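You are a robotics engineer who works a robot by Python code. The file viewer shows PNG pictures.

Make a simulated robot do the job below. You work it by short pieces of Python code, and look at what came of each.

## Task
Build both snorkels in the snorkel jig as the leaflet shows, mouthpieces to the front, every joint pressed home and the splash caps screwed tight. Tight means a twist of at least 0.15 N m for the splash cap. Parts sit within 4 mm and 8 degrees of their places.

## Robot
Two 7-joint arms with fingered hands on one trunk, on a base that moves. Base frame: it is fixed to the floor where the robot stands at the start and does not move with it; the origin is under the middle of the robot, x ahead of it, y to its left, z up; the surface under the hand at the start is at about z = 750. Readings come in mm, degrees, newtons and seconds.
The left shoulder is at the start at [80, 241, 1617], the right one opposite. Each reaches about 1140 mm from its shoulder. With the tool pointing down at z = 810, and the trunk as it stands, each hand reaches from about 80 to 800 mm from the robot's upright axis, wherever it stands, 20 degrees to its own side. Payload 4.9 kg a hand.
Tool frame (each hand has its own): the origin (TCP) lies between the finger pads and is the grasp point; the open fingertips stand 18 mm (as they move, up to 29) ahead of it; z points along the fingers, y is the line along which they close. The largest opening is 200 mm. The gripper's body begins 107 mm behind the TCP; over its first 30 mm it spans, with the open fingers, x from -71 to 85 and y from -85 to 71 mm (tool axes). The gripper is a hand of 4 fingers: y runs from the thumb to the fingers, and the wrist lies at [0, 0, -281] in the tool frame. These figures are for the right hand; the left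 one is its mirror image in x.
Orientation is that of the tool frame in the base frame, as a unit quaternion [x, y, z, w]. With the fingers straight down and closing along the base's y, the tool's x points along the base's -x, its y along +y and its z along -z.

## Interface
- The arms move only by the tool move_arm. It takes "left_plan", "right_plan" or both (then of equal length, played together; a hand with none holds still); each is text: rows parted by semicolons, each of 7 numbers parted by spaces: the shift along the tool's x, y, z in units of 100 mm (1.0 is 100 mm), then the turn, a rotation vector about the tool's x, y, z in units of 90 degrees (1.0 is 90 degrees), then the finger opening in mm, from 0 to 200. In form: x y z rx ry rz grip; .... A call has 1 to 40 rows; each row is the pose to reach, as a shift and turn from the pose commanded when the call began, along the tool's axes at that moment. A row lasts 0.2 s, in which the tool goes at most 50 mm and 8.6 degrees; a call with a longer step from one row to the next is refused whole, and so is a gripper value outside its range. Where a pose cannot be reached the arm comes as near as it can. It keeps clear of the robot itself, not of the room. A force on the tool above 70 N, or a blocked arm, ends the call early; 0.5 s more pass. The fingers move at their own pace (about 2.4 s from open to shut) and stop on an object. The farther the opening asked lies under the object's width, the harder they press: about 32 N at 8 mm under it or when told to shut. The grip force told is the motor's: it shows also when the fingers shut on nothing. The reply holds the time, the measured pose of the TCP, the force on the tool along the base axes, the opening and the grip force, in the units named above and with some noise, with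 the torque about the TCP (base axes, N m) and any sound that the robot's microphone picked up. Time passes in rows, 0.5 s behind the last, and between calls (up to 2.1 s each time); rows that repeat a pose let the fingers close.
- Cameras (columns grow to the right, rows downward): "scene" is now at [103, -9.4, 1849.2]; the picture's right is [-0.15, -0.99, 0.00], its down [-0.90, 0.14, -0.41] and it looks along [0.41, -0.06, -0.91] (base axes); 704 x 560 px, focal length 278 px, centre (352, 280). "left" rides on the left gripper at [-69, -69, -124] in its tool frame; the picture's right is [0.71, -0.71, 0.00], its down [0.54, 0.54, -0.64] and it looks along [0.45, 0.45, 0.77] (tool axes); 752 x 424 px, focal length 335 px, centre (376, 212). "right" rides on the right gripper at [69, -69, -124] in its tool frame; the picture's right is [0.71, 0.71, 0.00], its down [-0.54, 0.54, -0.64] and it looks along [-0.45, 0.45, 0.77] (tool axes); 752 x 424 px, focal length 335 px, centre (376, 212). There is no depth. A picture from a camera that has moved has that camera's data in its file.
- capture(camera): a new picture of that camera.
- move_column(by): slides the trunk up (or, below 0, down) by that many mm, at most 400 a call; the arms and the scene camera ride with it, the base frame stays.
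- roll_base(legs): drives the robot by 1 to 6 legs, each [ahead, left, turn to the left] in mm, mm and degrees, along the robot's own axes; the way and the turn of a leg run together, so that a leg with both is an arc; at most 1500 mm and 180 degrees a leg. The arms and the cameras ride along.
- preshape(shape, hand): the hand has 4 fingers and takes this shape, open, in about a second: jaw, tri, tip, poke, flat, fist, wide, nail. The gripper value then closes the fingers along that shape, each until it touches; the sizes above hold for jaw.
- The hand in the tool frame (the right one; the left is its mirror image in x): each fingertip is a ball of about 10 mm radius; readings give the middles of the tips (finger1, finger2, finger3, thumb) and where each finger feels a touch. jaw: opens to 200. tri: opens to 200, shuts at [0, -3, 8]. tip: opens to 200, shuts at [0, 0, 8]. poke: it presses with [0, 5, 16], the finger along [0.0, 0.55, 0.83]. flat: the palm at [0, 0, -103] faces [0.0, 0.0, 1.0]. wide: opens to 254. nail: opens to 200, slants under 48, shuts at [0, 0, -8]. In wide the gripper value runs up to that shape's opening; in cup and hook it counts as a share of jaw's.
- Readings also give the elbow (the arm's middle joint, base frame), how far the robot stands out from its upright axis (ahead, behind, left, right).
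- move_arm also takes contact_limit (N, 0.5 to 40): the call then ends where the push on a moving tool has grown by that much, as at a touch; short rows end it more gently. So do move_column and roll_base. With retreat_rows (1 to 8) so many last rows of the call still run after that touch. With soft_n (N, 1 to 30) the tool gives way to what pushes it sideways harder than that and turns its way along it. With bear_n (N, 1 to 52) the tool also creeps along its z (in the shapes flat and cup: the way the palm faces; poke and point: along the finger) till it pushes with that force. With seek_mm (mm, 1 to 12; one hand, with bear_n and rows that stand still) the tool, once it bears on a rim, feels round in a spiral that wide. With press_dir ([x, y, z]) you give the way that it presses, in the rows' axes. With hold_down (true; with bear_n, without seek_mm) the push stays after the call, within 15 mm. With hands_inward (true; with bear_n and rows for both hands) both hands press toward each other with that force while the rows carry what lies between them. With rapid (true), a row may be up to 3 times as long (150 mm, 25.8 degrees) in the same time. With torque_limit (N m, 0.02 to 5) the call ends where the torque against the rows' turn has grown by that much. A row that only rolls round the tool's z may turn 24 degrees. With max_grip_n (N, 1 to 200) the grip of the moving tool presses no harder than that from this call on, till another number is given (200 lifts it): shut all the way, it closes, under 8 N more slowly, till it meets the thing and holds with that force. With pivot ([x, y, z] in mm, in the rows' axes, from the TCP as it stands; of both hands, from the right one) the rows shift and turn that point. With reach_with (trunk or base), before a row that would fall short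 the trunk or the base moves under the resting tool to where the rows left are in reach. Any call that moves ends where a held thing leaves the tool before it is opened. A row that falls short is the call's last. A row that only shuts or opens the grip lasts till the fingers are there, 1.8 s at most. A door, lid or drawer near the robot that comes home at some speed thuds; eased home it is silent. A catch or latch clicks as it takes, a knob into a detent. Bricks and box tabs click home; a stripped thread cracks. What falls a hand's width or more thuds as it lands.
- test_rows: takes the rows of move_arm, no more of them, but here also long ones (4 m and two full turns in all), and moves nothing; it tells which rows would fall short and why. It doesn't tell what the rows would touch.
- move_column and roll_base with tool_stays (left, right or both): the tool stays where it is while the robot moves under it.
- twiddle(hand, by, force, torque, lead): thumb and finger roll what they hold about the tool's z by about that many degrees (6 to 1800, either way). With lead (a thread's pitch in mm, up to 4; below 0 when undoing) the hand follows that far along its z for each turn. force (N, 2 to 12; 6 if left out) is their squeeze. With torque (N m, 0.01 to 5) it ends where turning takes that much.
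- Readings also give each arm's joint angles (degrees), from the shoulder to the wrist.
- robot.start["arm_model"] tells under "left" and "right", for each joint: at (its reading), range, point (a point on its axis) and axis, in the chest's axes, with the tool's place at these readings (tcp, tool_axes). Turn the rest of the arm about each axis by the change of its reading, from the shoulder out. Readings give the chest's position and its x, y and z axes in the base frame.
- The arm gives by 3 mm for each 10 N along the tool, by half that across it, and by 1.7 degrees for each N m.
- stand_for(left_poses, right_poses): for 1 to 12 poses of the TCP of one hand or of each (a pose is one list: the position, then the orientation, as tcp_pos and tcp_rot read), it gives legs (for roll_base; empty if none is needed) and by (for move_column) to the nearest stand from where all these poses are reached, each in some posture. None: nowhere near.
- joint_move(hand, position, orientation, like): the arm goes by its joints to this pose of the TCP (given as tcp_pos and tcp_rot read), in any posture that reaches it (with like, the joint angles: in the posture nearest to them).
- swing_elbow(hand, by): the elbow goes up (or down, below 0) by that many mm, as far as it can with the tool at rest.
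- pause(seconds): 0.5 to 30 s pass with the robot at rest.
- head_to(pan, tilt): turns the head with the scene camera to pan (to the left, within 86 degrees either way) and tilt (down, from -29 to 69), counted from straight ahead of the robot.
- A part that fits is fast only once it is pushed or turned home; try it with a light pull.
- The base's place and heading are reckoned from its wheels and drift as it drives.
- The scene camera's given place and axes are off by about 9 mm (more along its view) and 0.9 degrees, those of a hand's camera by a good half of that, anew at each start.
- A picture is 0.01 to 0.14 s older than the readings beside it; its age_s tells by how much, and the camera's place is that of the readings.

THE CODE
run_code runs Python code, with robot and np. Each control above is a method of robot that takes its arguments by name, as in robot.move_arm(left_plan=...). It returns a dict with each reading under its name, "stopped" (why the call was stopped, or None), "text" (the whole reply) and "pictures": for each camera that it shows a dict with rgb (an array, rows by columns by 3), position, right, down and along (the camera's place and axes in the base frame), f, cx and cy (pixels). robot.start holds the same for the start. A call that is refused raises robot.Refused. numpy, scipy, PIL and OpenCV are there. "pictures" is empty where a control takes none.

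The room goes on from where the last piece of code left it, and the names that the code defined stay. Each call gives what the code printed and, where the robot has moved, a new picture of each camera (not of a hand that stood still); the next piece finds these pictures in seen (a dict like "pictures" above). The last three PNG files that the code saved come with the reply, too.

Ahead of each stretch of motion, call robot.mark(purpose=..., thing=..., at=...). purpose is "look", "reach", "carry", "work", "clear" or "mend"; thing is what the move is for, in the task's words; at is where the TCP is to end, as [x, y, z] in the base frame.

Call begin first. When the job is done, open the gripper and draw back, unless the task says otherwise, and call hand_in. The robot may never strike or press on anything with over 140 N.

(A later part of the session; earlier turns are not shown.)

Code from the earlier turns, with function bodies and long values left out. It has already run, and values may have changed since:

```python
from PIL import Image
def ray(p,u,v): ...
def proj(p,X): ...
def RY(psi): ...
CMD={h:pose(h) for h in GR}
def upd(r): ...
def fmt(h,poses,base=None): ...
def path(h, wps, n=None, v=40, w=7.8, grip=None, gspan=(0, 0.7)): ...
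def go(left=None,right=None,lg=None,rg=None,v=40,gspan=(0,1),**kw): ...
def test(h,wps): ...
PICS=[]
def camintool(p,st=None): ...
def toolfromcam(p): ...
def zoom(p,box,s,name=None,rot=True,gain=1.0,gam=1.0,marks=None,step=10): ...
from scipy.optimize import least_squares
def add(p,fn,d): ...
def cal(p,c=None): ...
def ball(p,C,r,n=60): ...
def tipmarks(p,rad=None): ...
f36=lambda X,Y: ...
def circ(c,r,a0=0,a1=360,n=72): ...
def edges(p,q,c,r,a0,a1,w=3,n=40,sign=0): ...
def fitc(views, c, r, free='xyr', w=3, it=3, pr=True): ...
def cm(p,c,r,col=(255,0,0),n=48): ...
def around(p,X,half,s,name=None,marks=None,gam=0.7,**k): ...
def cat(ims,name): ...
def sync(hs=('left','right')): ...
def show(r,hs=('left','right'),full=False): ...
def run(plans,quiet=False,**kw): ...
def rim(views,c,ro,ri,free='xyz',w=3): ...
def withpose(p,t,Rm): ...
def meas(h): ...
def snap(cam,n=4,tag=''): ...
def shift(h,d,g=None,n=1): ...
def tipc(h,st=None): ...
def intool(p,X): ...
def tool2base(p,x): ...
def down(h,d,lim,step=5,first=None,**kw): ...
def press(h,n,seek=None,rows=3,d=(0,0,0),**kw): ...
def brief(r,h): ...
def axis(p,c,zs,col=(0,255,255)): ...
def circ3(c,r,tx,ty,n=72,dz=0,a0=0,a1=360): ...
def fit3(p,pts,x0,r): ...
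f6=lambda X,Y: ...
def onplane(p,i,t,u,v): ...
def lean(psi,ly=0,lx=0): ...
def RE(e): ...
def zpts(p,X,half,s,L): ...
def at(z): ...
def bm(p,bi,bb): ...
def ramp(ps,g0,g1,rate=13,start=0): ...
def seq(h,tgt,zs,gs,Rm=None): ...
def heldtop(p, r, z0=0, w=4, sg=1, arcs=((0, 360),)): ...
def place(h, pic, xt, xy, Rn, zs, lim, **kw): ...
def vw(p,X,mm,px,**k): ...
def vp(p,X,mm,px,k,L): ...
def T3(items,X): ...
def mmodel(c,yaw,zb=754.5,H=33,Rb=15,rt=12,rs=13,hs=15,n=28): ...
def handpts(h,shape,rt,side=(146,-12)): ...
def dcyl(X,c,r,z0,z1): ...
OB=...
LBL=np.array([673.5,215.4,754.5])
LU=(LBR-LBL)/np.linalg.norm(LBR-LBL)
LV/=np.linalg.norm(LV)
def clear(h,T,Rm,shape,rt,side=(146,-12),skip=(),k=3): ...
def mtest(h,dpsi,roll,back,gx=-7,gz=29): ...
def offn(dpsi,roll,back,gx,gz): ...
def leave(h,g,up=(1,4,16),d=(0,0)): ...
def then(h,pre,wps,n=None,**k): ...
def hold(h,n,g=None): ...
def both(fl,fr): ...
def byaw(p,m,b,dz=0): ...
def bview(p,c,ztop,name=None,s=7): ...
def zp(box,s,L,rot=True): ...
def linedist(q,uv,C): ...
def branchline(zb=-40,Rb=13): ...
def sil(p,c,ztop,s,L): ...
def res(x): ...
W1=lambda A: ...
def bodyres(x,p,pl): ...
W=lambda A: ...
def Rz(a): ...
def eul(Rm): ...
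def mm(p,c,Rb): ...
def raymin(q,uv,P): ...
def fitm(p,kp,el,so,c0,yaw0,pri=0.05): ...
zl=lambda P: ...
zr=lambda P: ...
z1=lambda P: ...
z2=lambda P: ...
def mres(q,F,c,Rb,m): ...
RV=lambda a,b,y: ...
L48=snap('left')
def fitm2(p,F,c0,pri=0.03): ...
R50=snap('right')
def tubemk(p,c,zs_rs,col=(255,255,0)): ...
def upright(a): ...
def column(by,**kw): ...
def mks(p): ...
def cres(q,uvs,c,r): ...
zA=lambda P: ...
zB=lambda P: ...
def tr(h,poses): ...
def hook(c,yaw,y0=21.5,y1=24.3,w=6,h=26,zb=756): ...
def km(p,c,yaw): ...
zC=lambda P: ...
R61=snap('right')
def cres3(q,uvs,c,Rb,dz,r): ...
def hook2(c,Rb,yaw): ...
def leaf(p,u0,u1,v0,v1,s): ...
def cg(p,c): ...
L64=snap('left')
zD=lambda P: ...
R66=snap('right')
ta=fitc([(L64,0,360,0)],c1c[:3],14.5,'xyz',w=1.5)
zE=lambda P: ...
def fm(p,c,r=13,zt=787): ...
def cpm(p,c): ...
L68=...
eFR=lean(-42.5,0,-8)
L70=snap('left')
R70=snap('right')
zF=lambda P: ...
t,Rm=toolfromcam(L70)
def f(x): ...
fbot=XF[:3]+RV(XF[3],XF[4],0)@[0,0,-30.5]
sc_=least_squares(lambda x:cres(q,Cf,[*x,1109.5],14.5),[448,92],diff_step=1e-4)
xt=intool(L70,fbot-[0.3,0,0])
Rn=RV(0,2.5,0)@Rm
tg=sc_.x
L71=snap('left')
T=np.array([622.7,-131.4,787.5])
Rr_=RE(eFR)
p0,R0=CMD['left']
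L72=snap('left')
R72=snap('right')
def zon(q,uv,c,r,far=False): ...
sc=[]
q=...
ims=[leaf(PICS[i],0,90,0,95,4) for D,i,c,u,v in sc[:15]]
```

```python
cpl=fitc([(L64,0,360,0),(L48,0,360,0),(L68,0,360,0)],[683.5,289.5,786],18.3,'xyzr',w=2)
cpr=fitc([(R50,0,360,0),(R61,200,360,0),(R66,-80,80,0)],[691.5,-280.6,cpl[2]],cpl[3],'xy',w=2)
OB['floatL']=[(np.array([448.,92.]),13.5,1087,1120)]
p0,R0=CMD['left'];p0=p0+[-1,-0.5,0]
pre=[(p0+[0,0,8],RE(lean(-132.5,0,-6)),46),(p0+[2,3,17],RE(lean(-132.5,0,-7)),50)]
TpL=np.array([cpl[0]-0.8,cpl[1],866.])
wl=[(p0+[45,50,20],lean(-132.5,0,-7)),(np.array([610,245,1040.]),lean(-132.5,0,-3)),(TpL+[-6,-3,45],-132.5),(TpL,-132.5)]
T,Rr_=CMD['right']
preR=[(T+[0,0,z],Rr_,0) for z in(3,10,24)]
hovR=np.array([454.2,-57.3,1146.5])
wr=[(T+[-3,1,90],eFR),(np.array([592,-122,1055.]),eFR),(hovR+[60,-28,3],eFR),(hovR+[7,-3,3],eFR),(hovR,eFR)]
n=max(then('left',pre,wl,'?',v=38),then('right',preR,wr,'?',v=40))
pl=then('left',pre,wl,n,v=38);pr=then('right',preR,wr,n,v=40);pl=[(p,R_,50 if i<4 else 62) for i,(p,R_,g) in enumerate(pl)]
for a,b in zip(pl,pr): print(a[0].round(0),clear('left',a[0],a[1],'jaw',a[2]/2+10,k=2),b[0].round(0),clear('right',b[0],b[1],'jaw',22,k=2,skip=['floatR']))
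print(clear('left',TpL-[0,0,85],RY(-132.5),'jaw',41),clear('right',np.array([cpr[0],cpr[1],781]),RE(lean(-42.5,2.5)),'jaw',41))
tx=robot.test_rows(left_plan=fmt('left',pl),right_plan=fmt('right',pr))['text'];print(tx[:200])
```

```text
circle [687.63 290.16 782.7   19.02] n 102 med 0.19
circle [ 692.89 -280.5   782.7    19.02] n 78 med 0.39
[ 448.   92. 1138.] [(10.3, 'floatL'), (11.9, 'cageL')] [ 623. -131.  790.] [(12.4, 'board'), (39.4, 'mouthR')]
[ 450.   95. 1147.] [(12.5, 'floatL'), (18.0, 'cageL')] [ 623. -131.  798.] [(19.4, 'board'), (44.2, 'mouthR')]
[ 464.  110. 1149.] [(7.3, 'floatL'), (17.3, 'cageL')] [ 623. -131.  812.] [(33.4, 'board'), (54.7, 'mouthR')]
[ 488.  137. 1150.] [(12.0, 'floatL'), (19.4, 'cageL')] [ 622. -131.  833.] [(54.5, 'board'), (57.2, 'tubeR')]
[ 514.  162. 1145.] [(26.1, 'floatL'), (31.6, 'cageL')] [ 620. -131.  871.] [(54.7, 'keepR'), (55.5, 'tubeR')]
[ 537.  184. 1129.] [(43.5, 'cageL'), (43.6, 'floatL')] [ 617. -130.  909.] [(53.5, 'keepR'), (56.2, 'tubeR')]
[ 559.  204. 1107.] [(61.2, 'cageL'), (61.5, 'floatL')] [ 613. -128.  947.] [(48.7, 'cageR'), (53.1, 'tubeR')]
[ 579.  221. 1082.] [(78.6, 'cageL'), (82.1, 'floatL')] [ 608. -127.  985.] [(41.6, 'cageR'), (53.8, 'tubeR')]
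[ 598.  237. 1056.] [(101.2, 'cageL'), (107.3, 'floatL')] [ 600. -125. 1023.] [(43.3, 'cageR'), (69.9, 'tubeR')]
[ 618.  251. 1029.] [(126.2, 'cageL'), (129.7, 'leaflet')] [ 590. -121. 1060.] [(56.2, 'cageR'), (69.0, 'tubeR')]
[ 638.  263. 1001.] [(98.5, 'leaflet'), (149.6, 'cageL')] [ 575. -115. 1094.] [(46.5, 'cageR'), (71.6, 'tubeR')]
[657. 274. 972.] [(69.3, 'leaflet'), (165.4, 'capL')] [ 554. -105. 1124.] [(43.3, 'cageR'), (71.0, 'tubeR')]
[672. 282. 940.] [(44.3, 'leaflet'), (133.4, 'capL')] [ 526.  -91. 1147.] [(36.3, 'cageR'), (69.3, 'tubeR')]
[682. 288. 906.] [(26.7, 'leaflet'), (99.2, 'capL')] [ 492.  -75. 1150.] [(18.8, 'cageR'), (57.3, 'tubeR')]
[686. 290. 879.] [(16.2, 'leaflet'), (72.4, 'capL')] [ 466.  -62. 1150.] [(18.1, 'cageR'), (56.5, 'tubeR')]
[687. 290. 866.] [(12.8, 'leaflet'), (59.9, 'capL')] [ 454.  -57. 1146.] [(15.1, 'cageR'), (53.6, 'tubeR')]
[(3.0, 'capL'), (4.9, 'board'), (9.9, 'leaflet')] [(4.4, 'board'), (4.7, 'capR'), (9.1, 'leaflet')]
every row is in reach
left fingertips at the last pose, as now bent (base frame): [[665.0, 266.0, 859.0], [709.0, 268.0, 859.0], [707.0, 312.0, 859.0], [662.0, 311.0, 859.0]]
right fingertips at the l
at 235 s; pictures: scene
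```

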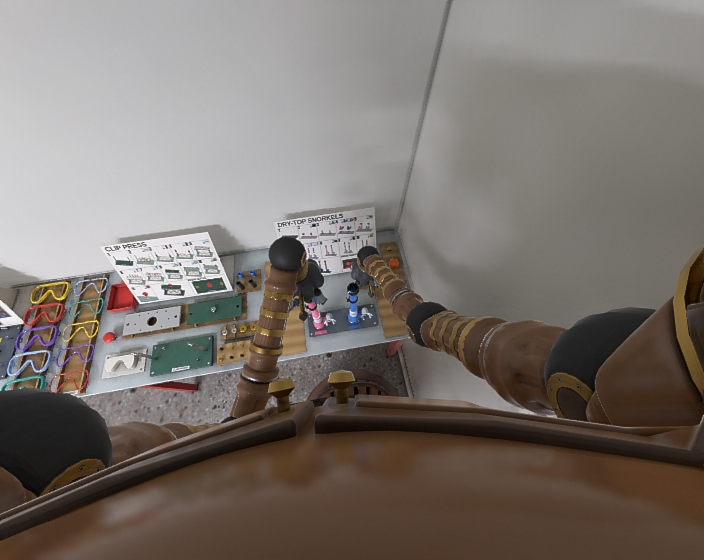

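```python
robot.mark(purpose='carry',thing='float',at=hovR.tolist())
r=run({'left':pl,'right':pr})
L73=snap('left');R73=snap('right')
zoom(R73,(315,85,425,225),8,'a.png',gam=0.5)
```

```text
left err [-1.2 -0.8 -1.1]
right err [ 0.3 -1.5 -0.4]
t 239.4 stopped: None chest [5.9, 1.7, 1717.6]
left pos [685.6 289.4 864.9] rpy [-0.01, -0.03, -132.69] F [-0.5, 0.0, -0.4] T [-0.02, 0.03, -0.03] w 61.9 g 0.0
   tips [[-40.9, 0.3, 8.8], [0.3, 40.8, 7.2], [40.6, -0.2, 8.1], [-0.4, -41.3, 7.7]] elbow [311.8, 250.2, 1331.3] q [0.9, 25.9, 7.6, 43.6, -3.4, -69.2, -49.3]
right pos [ 454.5  -58.8 1146.1] rpy [5.39, -5.76, -42.84] F [0.9, 0.3, 0.1] T [-0.04, 0.01, 0.02] w 33.4 g 10.6
   tips [[19.9, 0.2, 5.9], [0.8, 20.0, 5.0], [-21.7, -1.2, 4.7], [0.4, -21.6, 5.7]] elbow [67.4, -233.6, 1266.5] q [-9.8, -6.4, -17.5, 124.0, -5.9, -110.6, -22.7]
  * right_touch [[13.6, -0.4, 6.0], [-0.7, 12.2, 5.3], [-14.2, 0.1, 5.6], [-0.3, -13.5, 5.1]]
at 239 s; pictures: scene, right, left, a.png
```

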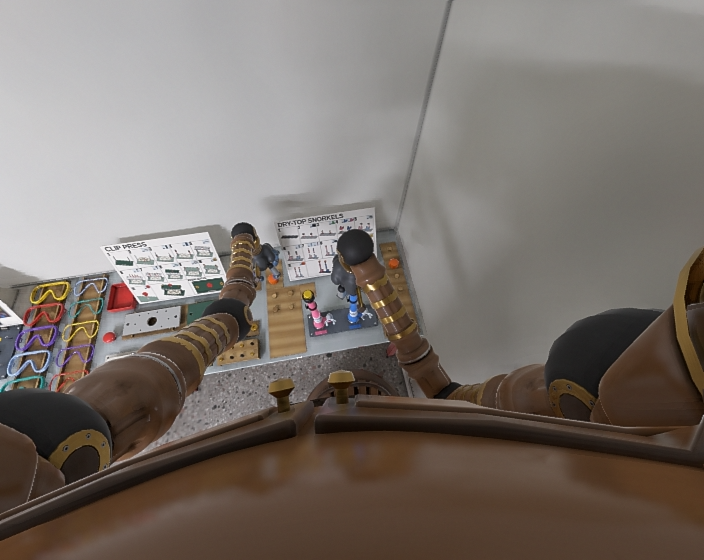

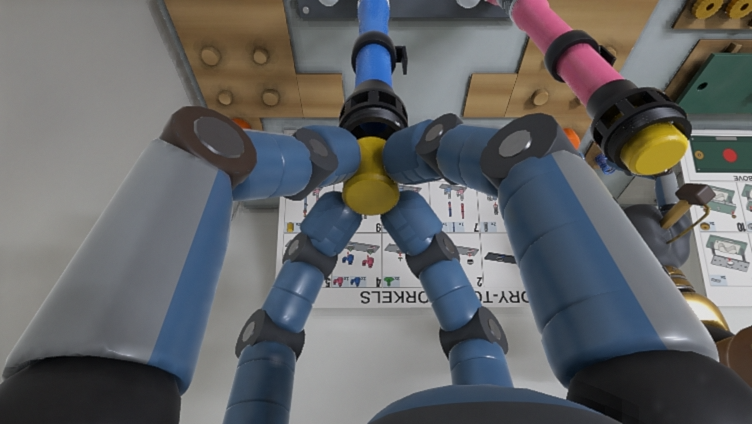

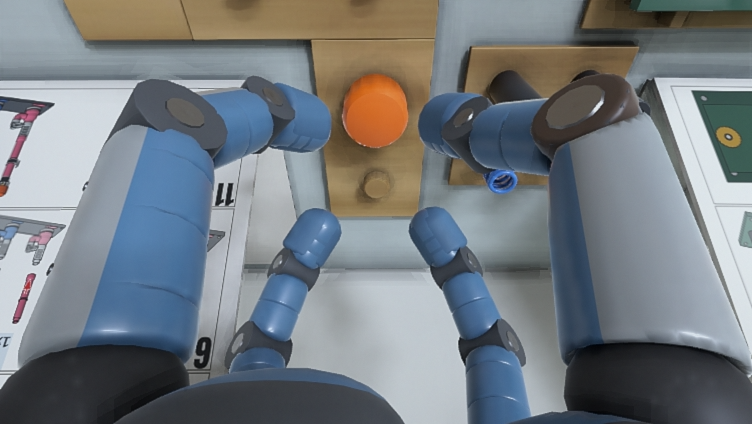

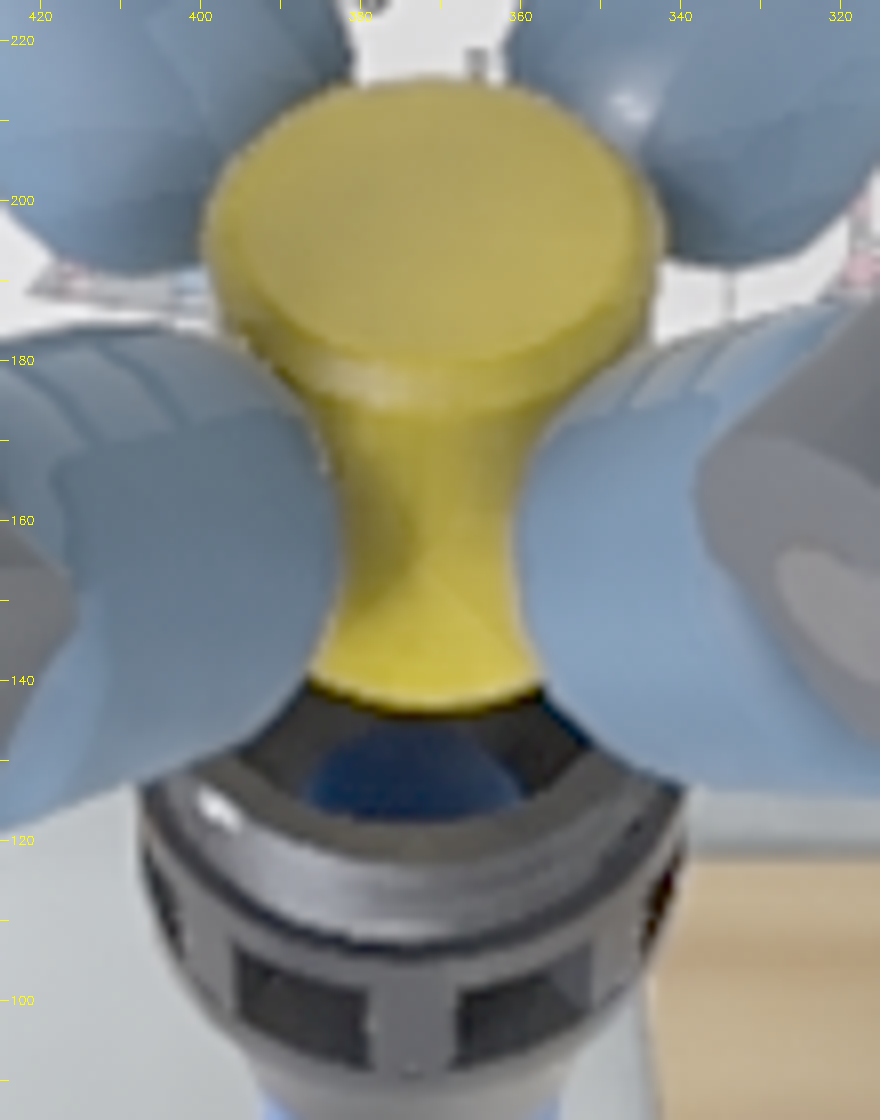

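```python
zF=lambda P:np.array([425,225])-np.array(P)/8
Tf=zF([(237,235),(250,285),(292,330),(360,357),(430,364),(510,352),(582,318),(622,268),(632,220),(605,150),(540,100),(430,76),(330,96),(262,158)])
Bf=zF([(310,676),(360,700),(430,712),(495,705),(542,684)]);Cf=zF([(240,750),(280,785),(345,813),(420,823),(490,813),(555,782),(590,745)])
q=cal(R73);t,Rm=toolfromcam(R73)
def f(x):
    Rb=RV(x[3],x[4],0);c=x[:3];pc=Rm.T@(c+Rb@[0,0,-8]-t)
    return np.r_[cres3(q,Tf,c,Rb,0,x[5]),cres3(q,Bf,c,Rb,-30.5,13.3),(pc[:2]-[-0.5,-0.7])*0.7,(x[5]-11.2)*1]
s=least_squares(f,[454,-58,1149,0,0,11.2],jac='3-point');print(s.x.round(2),np.sqrt(np.mean(s.fun**2)));XF=s.x
fbot=XF[:3]+RV(XF[3],XF[4],0)@[0,0,-30.5];print(fbot)
sc_=least_squares(lambda x:cres(q,Cf,[*x,1109.5],14.5),[455,-57],diff_step=1e-4);print(sc_.x,sc_.fun.round(1))
cp3=fitc([(L73,100,260,0),(L64,0,360,0),(L48,0,360,0)],[686,290,784],18.6,'xyzr',w=2.5)
cp4=fitc([(L73,-80,80,0)],cp3[:3]-[0,0,4],22.3,'xy',w=3);cp5=fitc([(L73,110,250,0)],[*cp3[:2],756.5],22,'xy',w=3)
around(L73,cp3[:3]-[0,0,12],48,9,'a.png',gam=1.3,marks=[cm(L73,cp3[:3],cp3[3]),cm(L73,cp4[:3],22.3,(0,255,255)),cm(L73,cp5[:3],22,(0,255,0))])
```

```text
[ 455.09  -59.28 1148.13   -0.79   -2.82   11.23] 0.27405785077048844
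[ 456.58801772  -59.69548275 1117.66975859]
[454.78424217 -58.25567574] [ 0.2 -0.   0.  -0.1 -0.2 -0.2  0.4]
circle [689.21 290.41 781.57  19.03] n 103 med 0.2
circle [688.41 290.53 777.57  22.3 ] n 40 med 0.19
circle [688.62 290.69 756.5   22.  ] n 36 med 0.13
at 239 s; pictures: a.png
```

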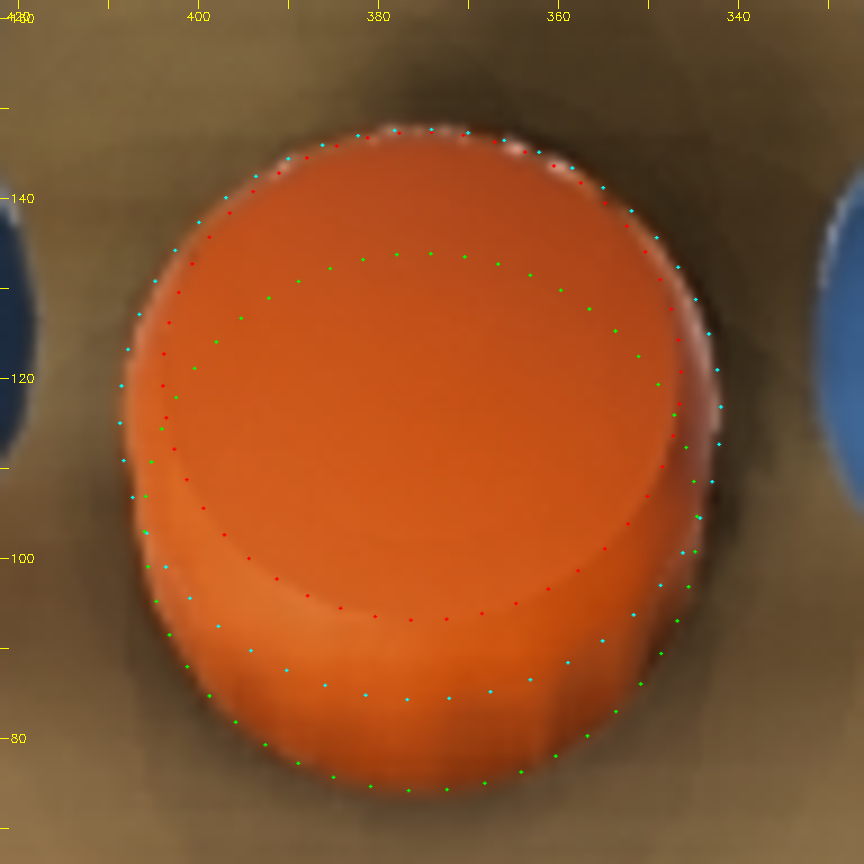

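```python
xt=intool(R73,fbot-[0.3,0,0]);Rn=RV(0.7,1.5,0)@Rm;tg=sc_.x
robot.mark(purpose='carry',thing='float',at=(np.r_[tg,1100]-Rn@xt).tolist())
r=place('right',R73,xt,tg,Rn,[1114,1111.5,1109,1105,1102,1099.5],3.5)
R74=snap('right');zb=tool2base(R74,xt);print(zb)
ims=[zoom(R74,(315,85,425,225),6,gam=0.5)]
if zb[2]<1104:
    p0,R0=CMD['right']
    robot.mark(purpose='clear',thing='float',at=(p0+[0,0,2]).tolist())
    r=run({'right':[(p0+[0,0,z],R0,g) for z,g in zip((0,0.7,2),(37,42,45))]})
    R75=snap('right');ims.append(zoom(R75,(315,85,425,225),6,gam=0.5))
    ft=fitc([(R75,0,360,0)],[455,-57.5,1119.5],11.3,'xyz',w=3)
cat(ims,'a.png')
```

```text
right err [2.5 0.6 0.6]
t 241.1 stopped: None chest [5.9, 1.8, 1717.7]
right pos [ 456.3  -57.1 1128.6] rpy [4.97, -4.3, -42.78] F [0.5, 0.6, -0.5] T [0.01, 0.02, -0.02] w 33.4 g 10.0
   tips [[19.9, 0.2, 5.9], [0.8, 20.0, 5.0], [-21.7, -1.2, 4.7], [0.4, -21.6, 5.7]] elbow [67.2, -229.8, 1269.6] q [-9.4, -6.4, -17.1, 121.6, -4.5, -109.0, -22.8]
  * right_touch [[12.3, -1.7, 6.4], [-0.2, 12.5, 4.6], [-13.5, -0.6, 4.5], [-1.6, -14.5, 6.7]]
[]
[ 457.37019466  -57.67327342 1100.08899915]
right err [ 0.6 -0.4 -0.2]
t 242.8 stopped: None chest [5.9, 1.7, 1717.6]
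right pos [ 454.4  -58.  1129.8] rpy [4.97, -4.36, -42.89] F [0.9, 0.1, -0.3] T [0.02, 0.0, 0.01] w 44.1 g 0.1
   tips [[30.6, 0.6, 8.3], [-0.4, 32.2, 8.2], [-32.0, -0.3, 7.6], [0.0, -31.4, 7.5]] elbow [67.2, -229.8, 1269.6] q [-9.4, -6.5, -17.1, 122.0, -4.5, -109.3, -22.8]
circle [ 453.3   -58.59 1118.86   11.3 ] n 29 med 0.19
at 243 s; pictures: scene, right, a.png
```

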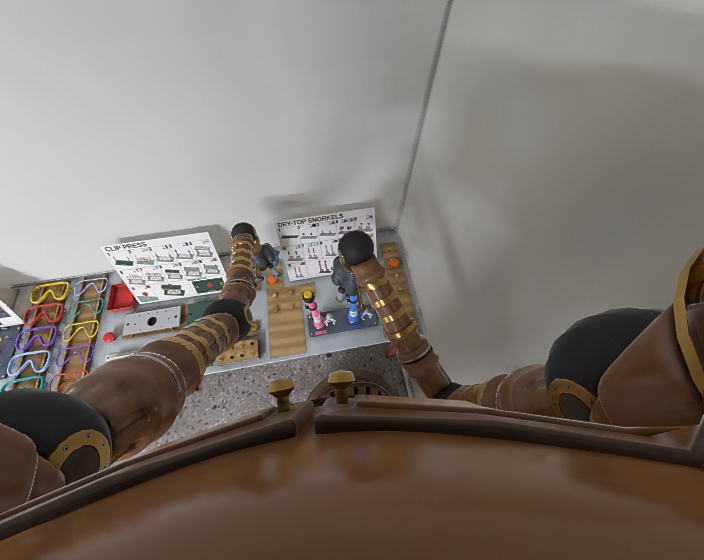

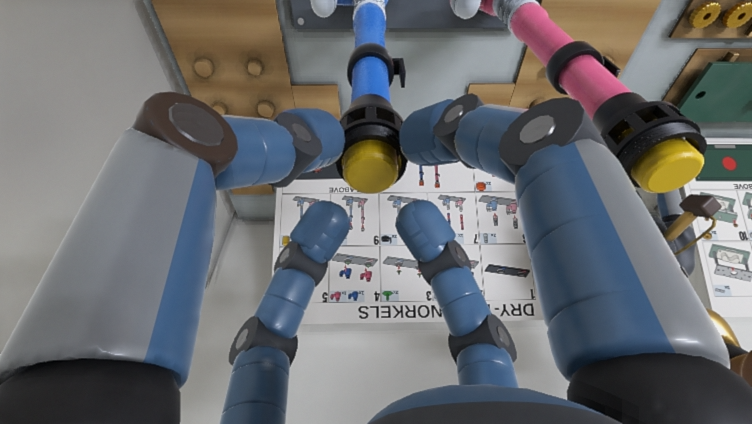

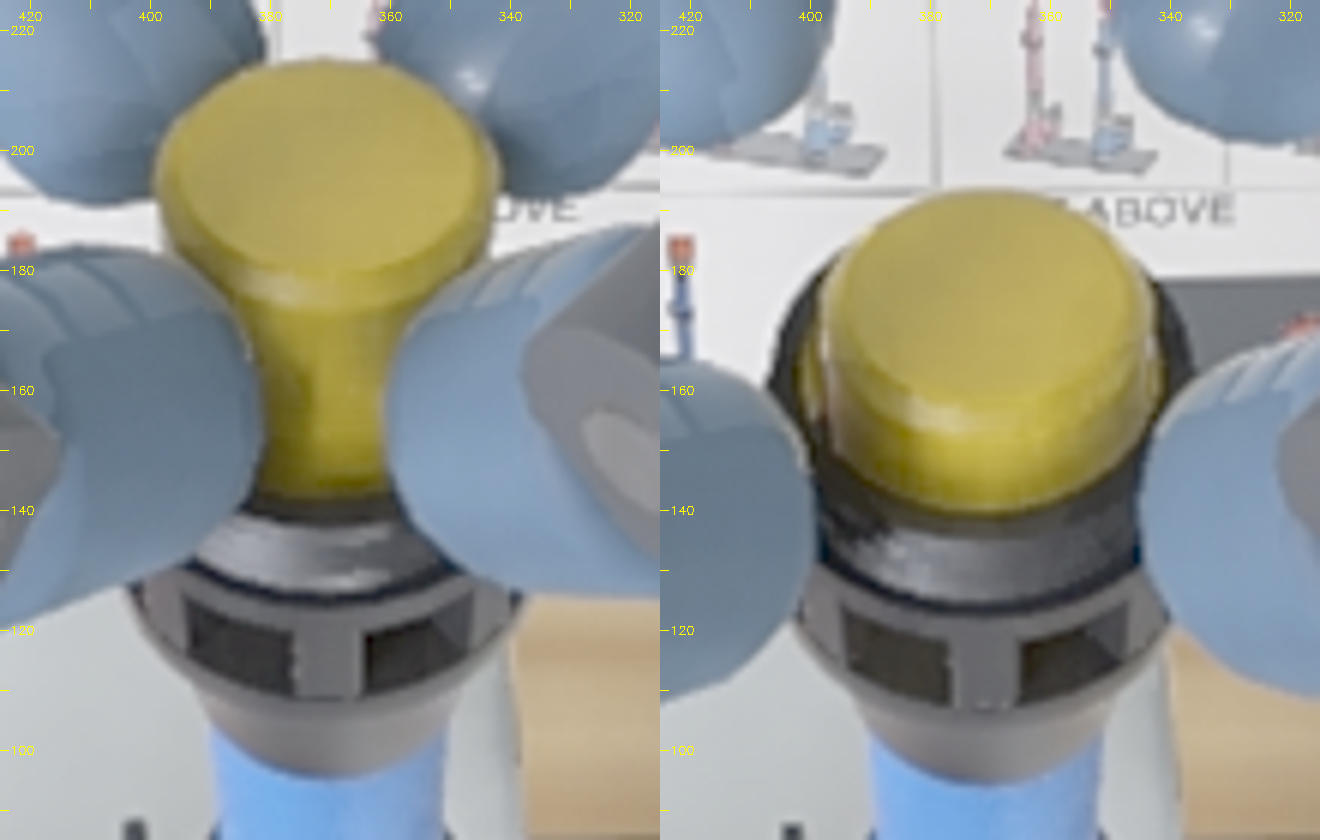

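```python
OB['floatR']=[(np.array([455.,-57.5]),13.5,1087,1120)]
OB['capL']=[(np.array([688.7,290.5]),22.5,750,782.5)];OB['capR']=[(np.array([693.3,-280.5]),22.5,750,782.5)]
p0,R0=CMD['right']
preR=[(p0+[0,0,8],RE(lean(-42.5,0,-7)),48),(p0+[2,-3,18],RE(lean(-42.5,0,-8)),50)]
ePR=lean(-42.5,2.5);TpR=np.array([692.5,-280.0,865.])
wr=[(p0+[48,-46,21],lean(-42.5,0,-8)),(np.array([612,-215,1040.]),lean(-42.5,2,-3)),(TpR+[-6,4,45],lean(-42.5,3)),(TpR,ePR)]
pr=then('right',preR,wr,v=38);pr=[(p,R_,50 if i<4 else 60) for i,(p,R_,g) in enumerate(pr)]
for b in pr: print(b[0].round(0),clear('right',b[0],b[1],'jaw',b[2]/2+10,k=2))
for dz in(0,40,80,87): print(dz,clear('right',TpR-[0,0,dz],RE(ePR),'jaw',40),clear('left',TpL-[0,0,dz],RY(-132.5),'jaw',41))
tx=robot.test_rows(right_plan=fmt('right',pr))['text'];print(tx[:60])
robot.mark(purpose='reach',thing='splash cap',at=(TpR-[0,0,80]).tolist())
r=run({'right':pr});print(r['stands out'])
R76=snap('right')
c4=fitc([(R76,-80,80,0)],[693.3,-280.5,777.8],22.3,'xy',w=4);c5=fitc([(R76,110,250,0)],[*c4[:2],756.5],22,'xy',w=3)
around(R76,c4[:3]-[0,0,10],48,6,'a.png',gam=1,marks=[cm(R76,c4[:3],22.3,(0,255,255)),cm(R76,c5[:3],22,(0,255,0))])
if np.linalg.norm(c4[:2]-meas('right')[0][:2])<5:
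    r=column(-80);print(r['stands out'])
    L77=snap('left');R77=snap('right')
```

```text
[ 454.  -58. 1138.] [(11.2, 'floatR'), (12.7, 'cageR')]
[ 456.  -61. 1148.] [(13.4, 'floatR'), (18.7, 'cageR')]
[ 471.  -74. 1150.] [(7.7, 'floatR'), (17.7, 'cageR')]
[ 498. -100. 1151.] [(12.4, 'floatR'), (19.8, 'cageR')]
[ 524. -125. 1145.] [(26.2, 'floatR'), (32.0, 'cageR')]
[ 546. -149. 1128.] [(43.9, 'floatR'), (44.1, 'cageR')]
[ 566. -170. 1104.] [(60.8, 'cageR'), (60.9, 'floatR')]
[ 585. -189. 1079.] [(79.2, 'cageR'), (83.0, 'floatR')]
[ 603. -207. 1052.] [(89.5, 'wall'), (103.2, 'cageR')]
[ 623. -224. 1026.] [(71.8, 'wall'), (130.1, 'cageR')]
[ 643. -241.  999.] [(54.8, 'wall'), (113.2, 'leaflet')]
[ 661. -256.  971.] [(39.4, 'wall'), (84.2, 'leaflet')]
[ 677. -269.  940.] [(26.5, 'wall'), (58.8, 'leaflet')]
[ 687. -277.  905.] [(18.1, 'wall'), (39.5, 'leaflet')]
[ 691. -279.  878.] [(14.6, 'wall'), (28.1, 'leaflet')]
[ 692. -280.  865.] [(13.6, 'wall'), (23.0, 'leaflet')]
0 [(13.6, 'wall'), (23.0, 'leaflet'), (64.4, 'capR')] [(12.8, 'leaflet'), (66.4, 'capL'), (89.9, 'board')]
40 [(11.2, 'leaflet'), (13.6, 'wall'), (26.5, 'capR')] [(9.9, 'leaflet'), (28.6, 'capL'), (49.9, 'board')]
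80 [(6.0, 'capR'), (8.4, 'board'), (9.1, 'leaflet')] [(6.2, 'capL'), (9.9, 'board'), (9.9, 'leaflet')]
87 [(1.4, 'board'), (6.0, 'capR'), (9.1, 'leaflet')] [(2.9, 'board'), (6.2, 'capL'), (9.9, 'leaflet')]
every row is in reach
right fingertips at the last pose, as 
right err [ 4.2  1.8 -1.7]
t 246.5 stopped: None chest [8.0, -0.7, 1716.4]
right pos [ 696.7 -278.2  863.3] rpy [-1.83, -1.81, -42.41] F [0.2, -0.5, 0.1] T [0.01, 0.01, -0.02] w 60.3 g 0.0
   tips [[38.9, -0.4, 7.7], [0.0, 40.0, 7.9], [-39.0, 0.3, 8.0], [-0.2, -40.1, 7.5]] elbow [324.8, -254.7, 1338.6] q [4.1, 27.8, -4.3, 40.2, -0.7, -67.6, -47.8]
[771.0, 300.0, 364.0, 351.0]
circle [ 694.42 -282.14  777.8    22.3 ] n 40 med 0.2
circle [ 694.61 -282.03  756.5    22.  ] n 39 med 0.2
t 248.0 stopped: None chest [6.5, 0.3, 1637.7]
left pos [685.9 289.2 784.1] rpy [0.01, -0.02, -132.71] F [0.6, -0.6, -0.1] T [-0.02, -0.01, 0.01] w 61.9 g 0.1
   tips [[-40.9, 0.3, 8.8], [0.3, 40.8, 7.2], [40.6, -0.2, 8.1], [-0.4, -41.3, 7.7]] elbow [309.2, 246.3, 1251.6] q [-0.3, 25.7, 9.9, 44.0, -4.5, -69.3, -49.8]
right pos [ 696.2 -277.5  783.8] rpy [-1.87, -1.89, -42.28] F [-0.7, -0.9, -0.9] T [0.0, -0.03, 0.0] w 60.3 g 0.1
   tips [[38.9, -0.4, 7.7], [0.0, 40.0, 7.9], [-39.0, 0.3, 8.0], [-0.2, -40.1, 7.5]] elbow [323.0, -252.9, 1260.7] q [4.7, 27.8, -5.5, 40.1, -0.1, -67.5, -47.5]
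{'left': array([-0.9, -1. , -1.9]), 'right': array([ 3.7,  2.5, -1.2])}
[771.0, 300.0, 363.0, 352.0]
at 248 s; pictures: scene, right, left, a.png
```

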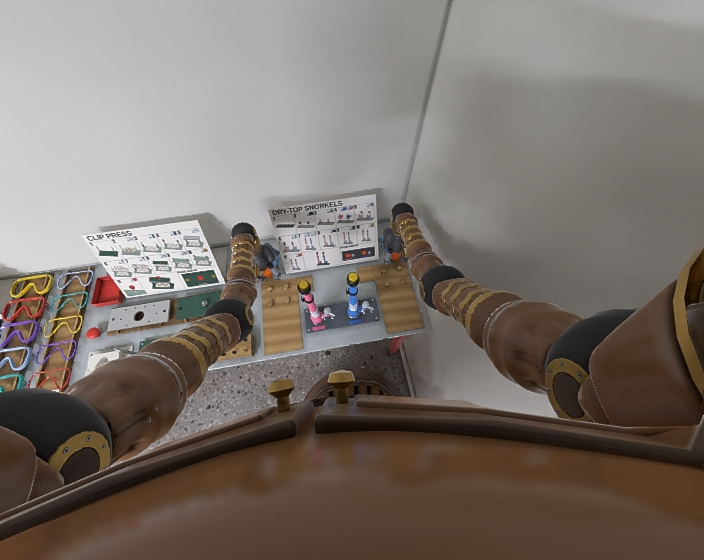

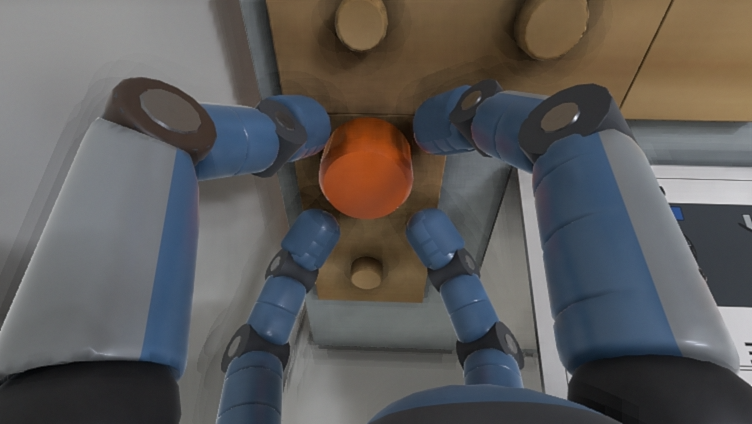

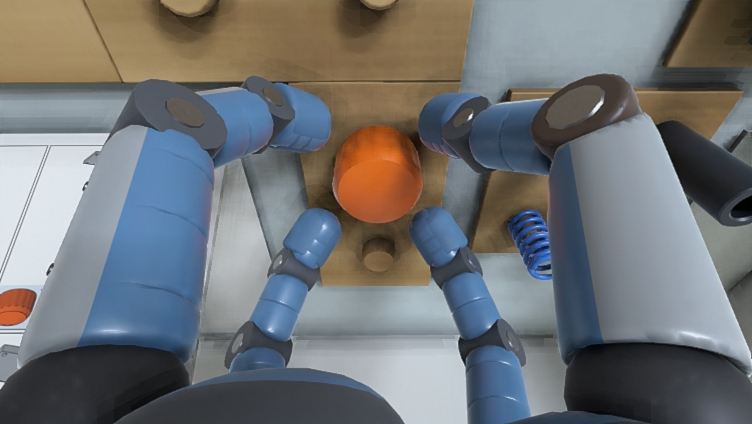

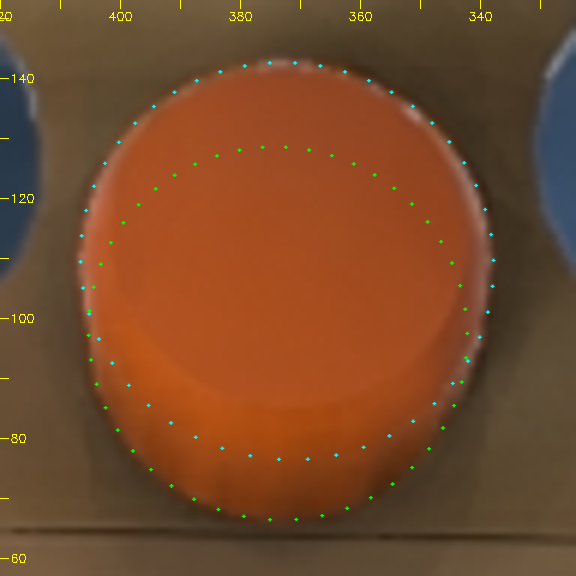

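```python
out={};ims=[]
for h,p,c0 in(('left',L77,[688.7,290.5]),('right',R77,[694.5,-282])):
    a=fitc([(p,0,360,0)],[*c0,782],19,'xyz',w=2.5);b=fitc([(p,115,245,0)],[*a[:2],756.5],22,'xy',w=3);s_=fitc([(p,60,95,0),(p,265,300,0)],[*a[:2],777],22.2,'yr',w=3)
    out[h]=(a,b);print(h,intool(p,a),toolfromcam(p)[0].round(1))
    ims.append(around(p,a[:3]-[0,0,10],60,6,gam=1,marks=[cm(p,a[:3],19),cm(p,b[:3],22,(0,255,0)),cm(p,s_[:3],s_[3],(0,255,255))]))
cat(ims,'a.png')
```

```text
circle [689.02 290.77 780.89  19.  ] n 37 med 0.17
circle [688.01 290.91 756.5   22.  ] n 40 med 0.15
circle [689.02 290.76 777.    21.7 ] n 77 med 0.2
left [3.29 1.22 3.26] [685.9 289.2 784.1]
circle [ 694.04 -280.95  782.23   19.  ] n 31 med 0.13
circle [ 693.68 -280.88  756.5    22.  ] n 39 med 0.19
circle [ 694.04 -280.98  777.     22.15] n 80 med 0.11
right [-0.65 -3.92  1.7 ] [ 696.2 -277.5  783.8]
at 248 s; pictures: a.png
```

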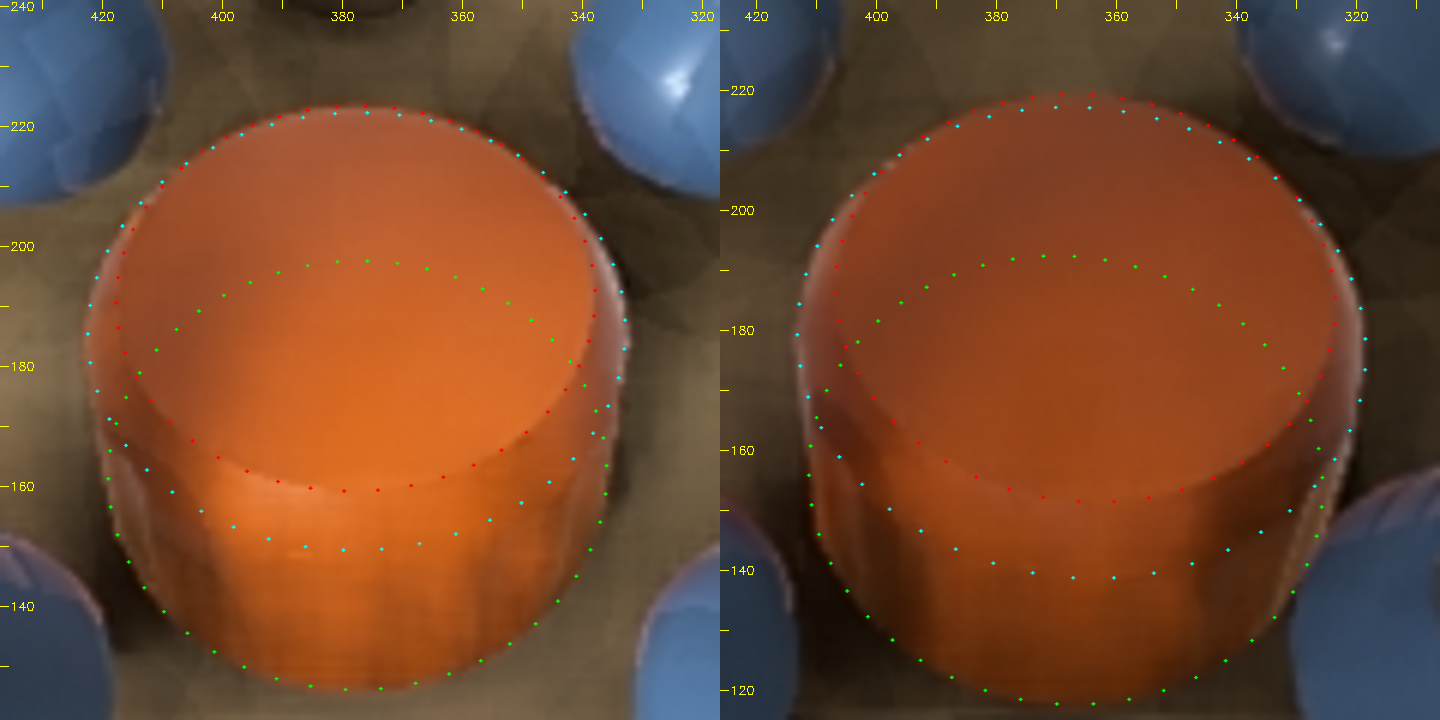

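```python
CMD['left']=toolfromcam(L77);CMD['right']=toolfromcam(R77)
TL=np.array([688.3,290.8,778.7]);TR=np.array([693.9,-280.5,778.7]);Rl_=RY(-132.5);Rr_=RE(lean(-42.5,2))
robot.mark(purpose='reach',thing='splash cap',at=TL.tolist())
gs=(58,54,46,36,24,0)
r=run({'left':[(TL+[0,0,2*(i==0)],Rl_,g) for i,g in enumerate(gs)],'right':[(TR+[0,0,2*(i==0)],Rr_,g) for i,g in enumerate(gs)]},max_grip_n=16)
ok=all(sum(t is not None for t in r.get(h+'_touch',[]))>=3 for h in('left','right'))
if ok:
    robot.mark(purpose='carry',thing='splash cap',at=(TL+[0,0,170]).tolist())
    r=column(170)
L78=snap('left');R78=snap('right')
cat([zoom(L78,(310,100,440,250),6,gam=1),zoom(R78,(310,100,440,250),6,gam=0.8)],'a.png')
```

```text
left err [-1.4  0.6  1.4]
right err [-0.4  1.   0.1]
t 251.2 stopped: None chest [6.8, 0.4, 1637.6]
left pos [686.9 291.4 780.1] rpy [0.07, -0.15, -132.74] F [0.2, 0.1, -0.1] T [-0.02, -0.02, -0.01] w 47.1 g 15.9
   tips [[-28.3, 0.1, 5.9], [-0.7, 27.8, 4.9], [28.3, -0.9, 6.2], [-0.7, -28.6, 5.8]] elbow [314.1, 247.6, 1254.7] q [0.2, 26.5, 9.9, 42.0, -4.6, -68.0, -50.0]
right pos [ 693.5 -279.5  778.8] rpy [-1.34, -1.39, -42.42] F [0.2, -0.8, 0.0] T [-0.01, -0.03, -0.02] w 43.6 g 16.1
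   tips [[29.7, -0.4, 5.5], [-0.2, 27.8, 6.2], [-27.7, 0.6, 5.8], [-0.4, -28.0, 7.5]] elbow [323.1, -257.1, 1259.8] q [5.1, 27.8, -5.2, 39.4, 0.6, -66.8, -48.4]
  * left_mean force [-0.23, -0.09, -0.12]
  * left_touch [[-22.1, -0.4, 6.6], [0.4, 21.4, 4.7], [20.8, -1.2, 5.5], [0.4, -22.3, 4.2]]
  * right_mean force [-0.13, 0.07, 0.01]
  * right_touch [[21.8, -0.3, 5.5], [-0.8, 20.8, 7.9], [-21.5, 0.9, 5.2], [0.1, -21.6, 7.4]]
t 253.8 stopped: None chest [8.8, 0.3, 1806.1]
left pos [687.7 291.9 950.1] rpy [0.04, -0.05, -132.67] F [-0.3, -0.7, -0.1] T [-0.03, 0.05, -0.01] w 47.1 g 15.9
   tips [[-28.3, 0.1, 5.9], [-0.7, 27.8, 4.9], [28.4, -0.2, 5.7], [-0.7, -28.6, 5.8]] elbow [314.3, 247.8, 1424.6] q [0.3, 26.4, 9.6, 42.4, -4.4, -68.3, -49.9]
right pos [ 694.5 -279.7  948.8] rpy [-1.33, -1.26, -42.33] F [0.6, -0.3, -0.2] T [-0.01, 0.03, -0.03] w 43.6 g 15.7
   tips [[29.7, -0.4, 5.5], [-0.2, 27.8, 6.2], [-27.7, 0.6, 5.8], [-0.4, -28.0, 7.5]] elbow [322.8, -260.3, 1428.0] q [5.3, 27.6, -5.5, 39.8, 0.8, -67.0, -48.3]
  * left_touch [[-21.9, -0.4, 5.6], [-0.2, 21.4, 5.2], [21.2, 0.4, 5.7], [0.3, -21.9, 5.1]]
  * right_touch [[22.3, 0.0, 5.6], [0.7, 21.6, 7.0], [-21.5, 1.8, 5.6], [0.2, -21.3, 7.0]]
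{'left': array([-0.6,  1.1,  1.4]), 'right': array([0.6, 0.8, 0.1])}
at 254 s; pictures: scene, right, left, a.png
```

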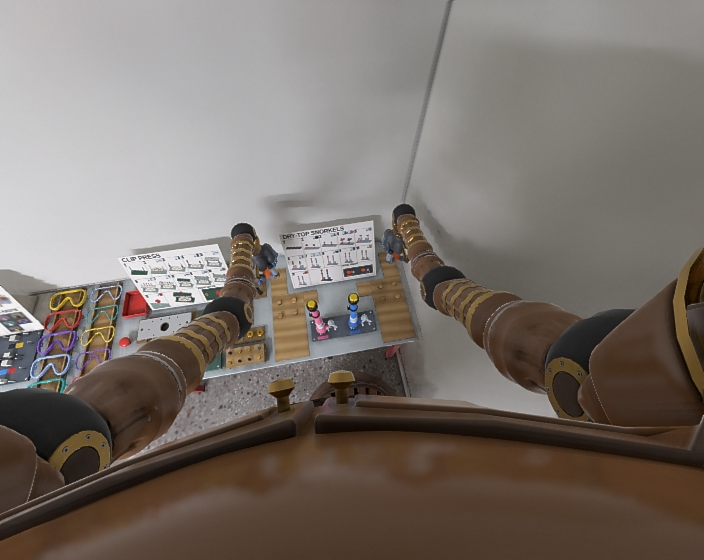

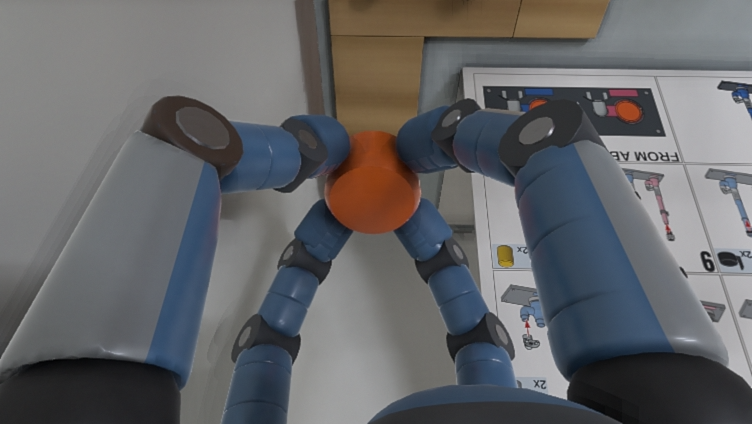

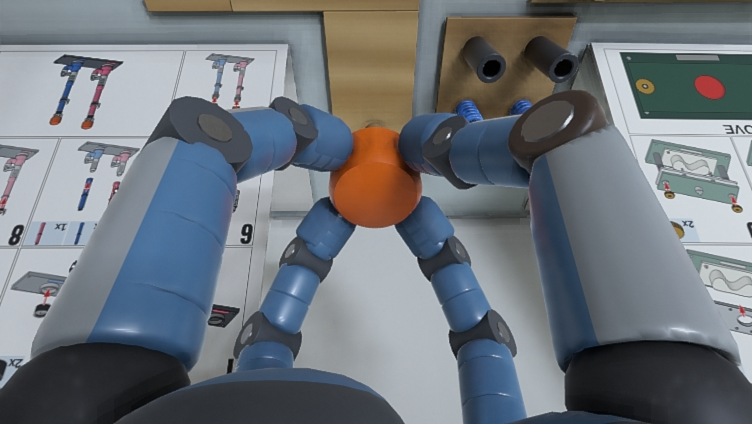

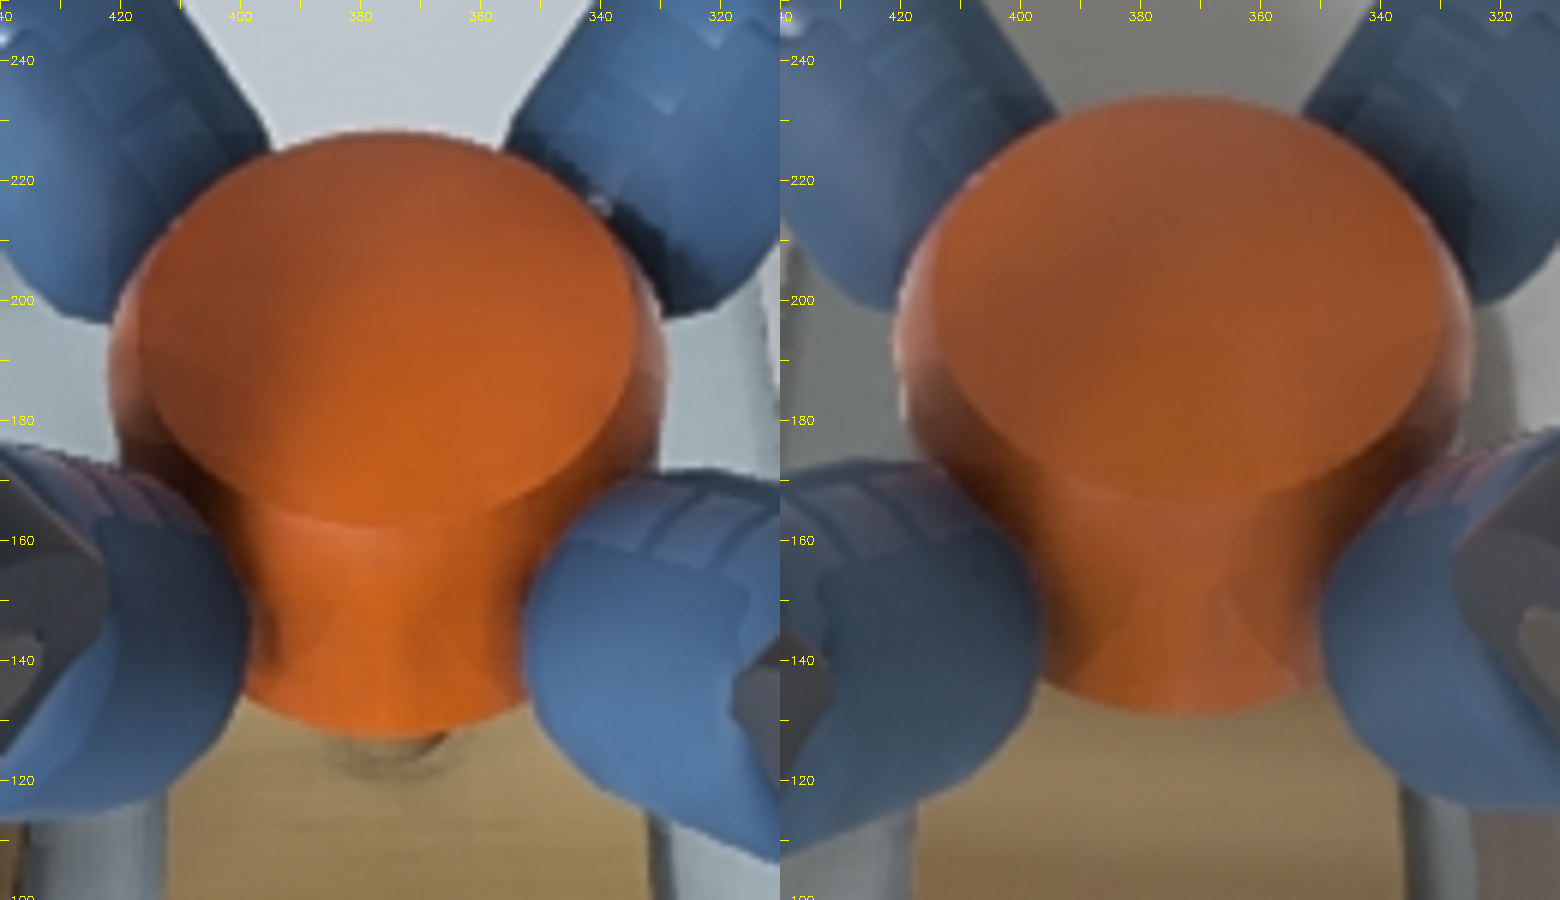

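```python
def capfit(p,z0=-3,pr=True,pc0=(0,0)):
    q=cal(p);t,Rm=toolfromcam(p)
    a=fitc([(p,0,360,0)],tool2base(p,[0,0,z0]),19,'xyz',w=4,pr=False)
    A=edges(p,q,a[:3],19,0,360,1.5,sign=0)
    camdir=np.degrees(np.arctan2(*(q['position']-t)[[1,0]]))
    b=fitc([(p,camdir-28,camdir+28,0)],a[:3]-[0,0,25.3],22,'xy',w=3,pr=False)
    B=edges(p,q,b[:3],22,camdir-28,camdir+28,1.5,sign=0)
    def f(x):
        Rb=RV(x[3],x[4],0);c=x[:3];pc=Rm.T@(c+Rb@[0,0,-10]-t)
        return np.r_[cres3(q,A,c,Rb,0,19),cres3(q,B,c,Rb,-25.3,22),(pc[:2]-pc0)*1.0]
    s=least_squares(f,[*a[:3],0,0],jac='3-point',loss='soft_l1',f_scale=0.4);x=s.x
    ax=RV(x[3],x[4],0)[:,2]
    if pr: print('top',x.round(2),'tool',intool(p,x),'axis in tool',(np.degrees(Rm.T@ax)[:2]).round(2),'rms',np.sqrt(np.mean(s.fun**2)).round(2),'simple',a.round(1),b.round(1))
    return x,intool(p,x[:3]-25.3*ax),Rm.T@ax
capfit(L77,3,pc0=(2.6,0.9));capfit(R77,1.7,pc0=(-0.8,-3.6))
CL_=capfit(L78,-2,pc0=(-0.1,-0.3));CR_=capfit(R78,-4,pc0=(0.6,0))
print(CL_[1],CR_[1])
```

```text
top [686.41 289.84 782.49   2.61  -4.3 ] tool [ 0.83 -0.07  1.65] axis in tool [-4.84 -1.38] rms 0.64 simple [684.6 289.6 784.8  19. ] [686.6 290.7 759.5  22. ]
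top [ 693.33 -280.84  783.26    0.1     1.07] tool [-0.09 -4.35  0.67] axis in tool [-2.76 -1.22] rms 0.31 simple [ 694.  -280.9  782.3   19. ] [ 693.5 -280.8  757.    22. ]
top [687.51 292.28 954.6   -0.53   0.86] tool [ 0.15 -0.44 -4.51] axis in tool [0.92 0.3 ] rms 0.33 simple [688.1 292.3 953.8  19. ] [687.7 292.2 928.5  22. ]
top [ 694.22 -279.52  955.67    0.12    0.16] tool [ 0.14 -0.22 -6.83] axis in tool [-1.46 -1.31] rms 0.31 simple [ 694.4 -279.5  955.4   19. ] [ 694.3 -279.5  930.1   22. ]
[-0.26 -0.58 20.79] [ 0.78  0.36 18.45]
at 254 s; pictures: none, as the robot has not moved
```

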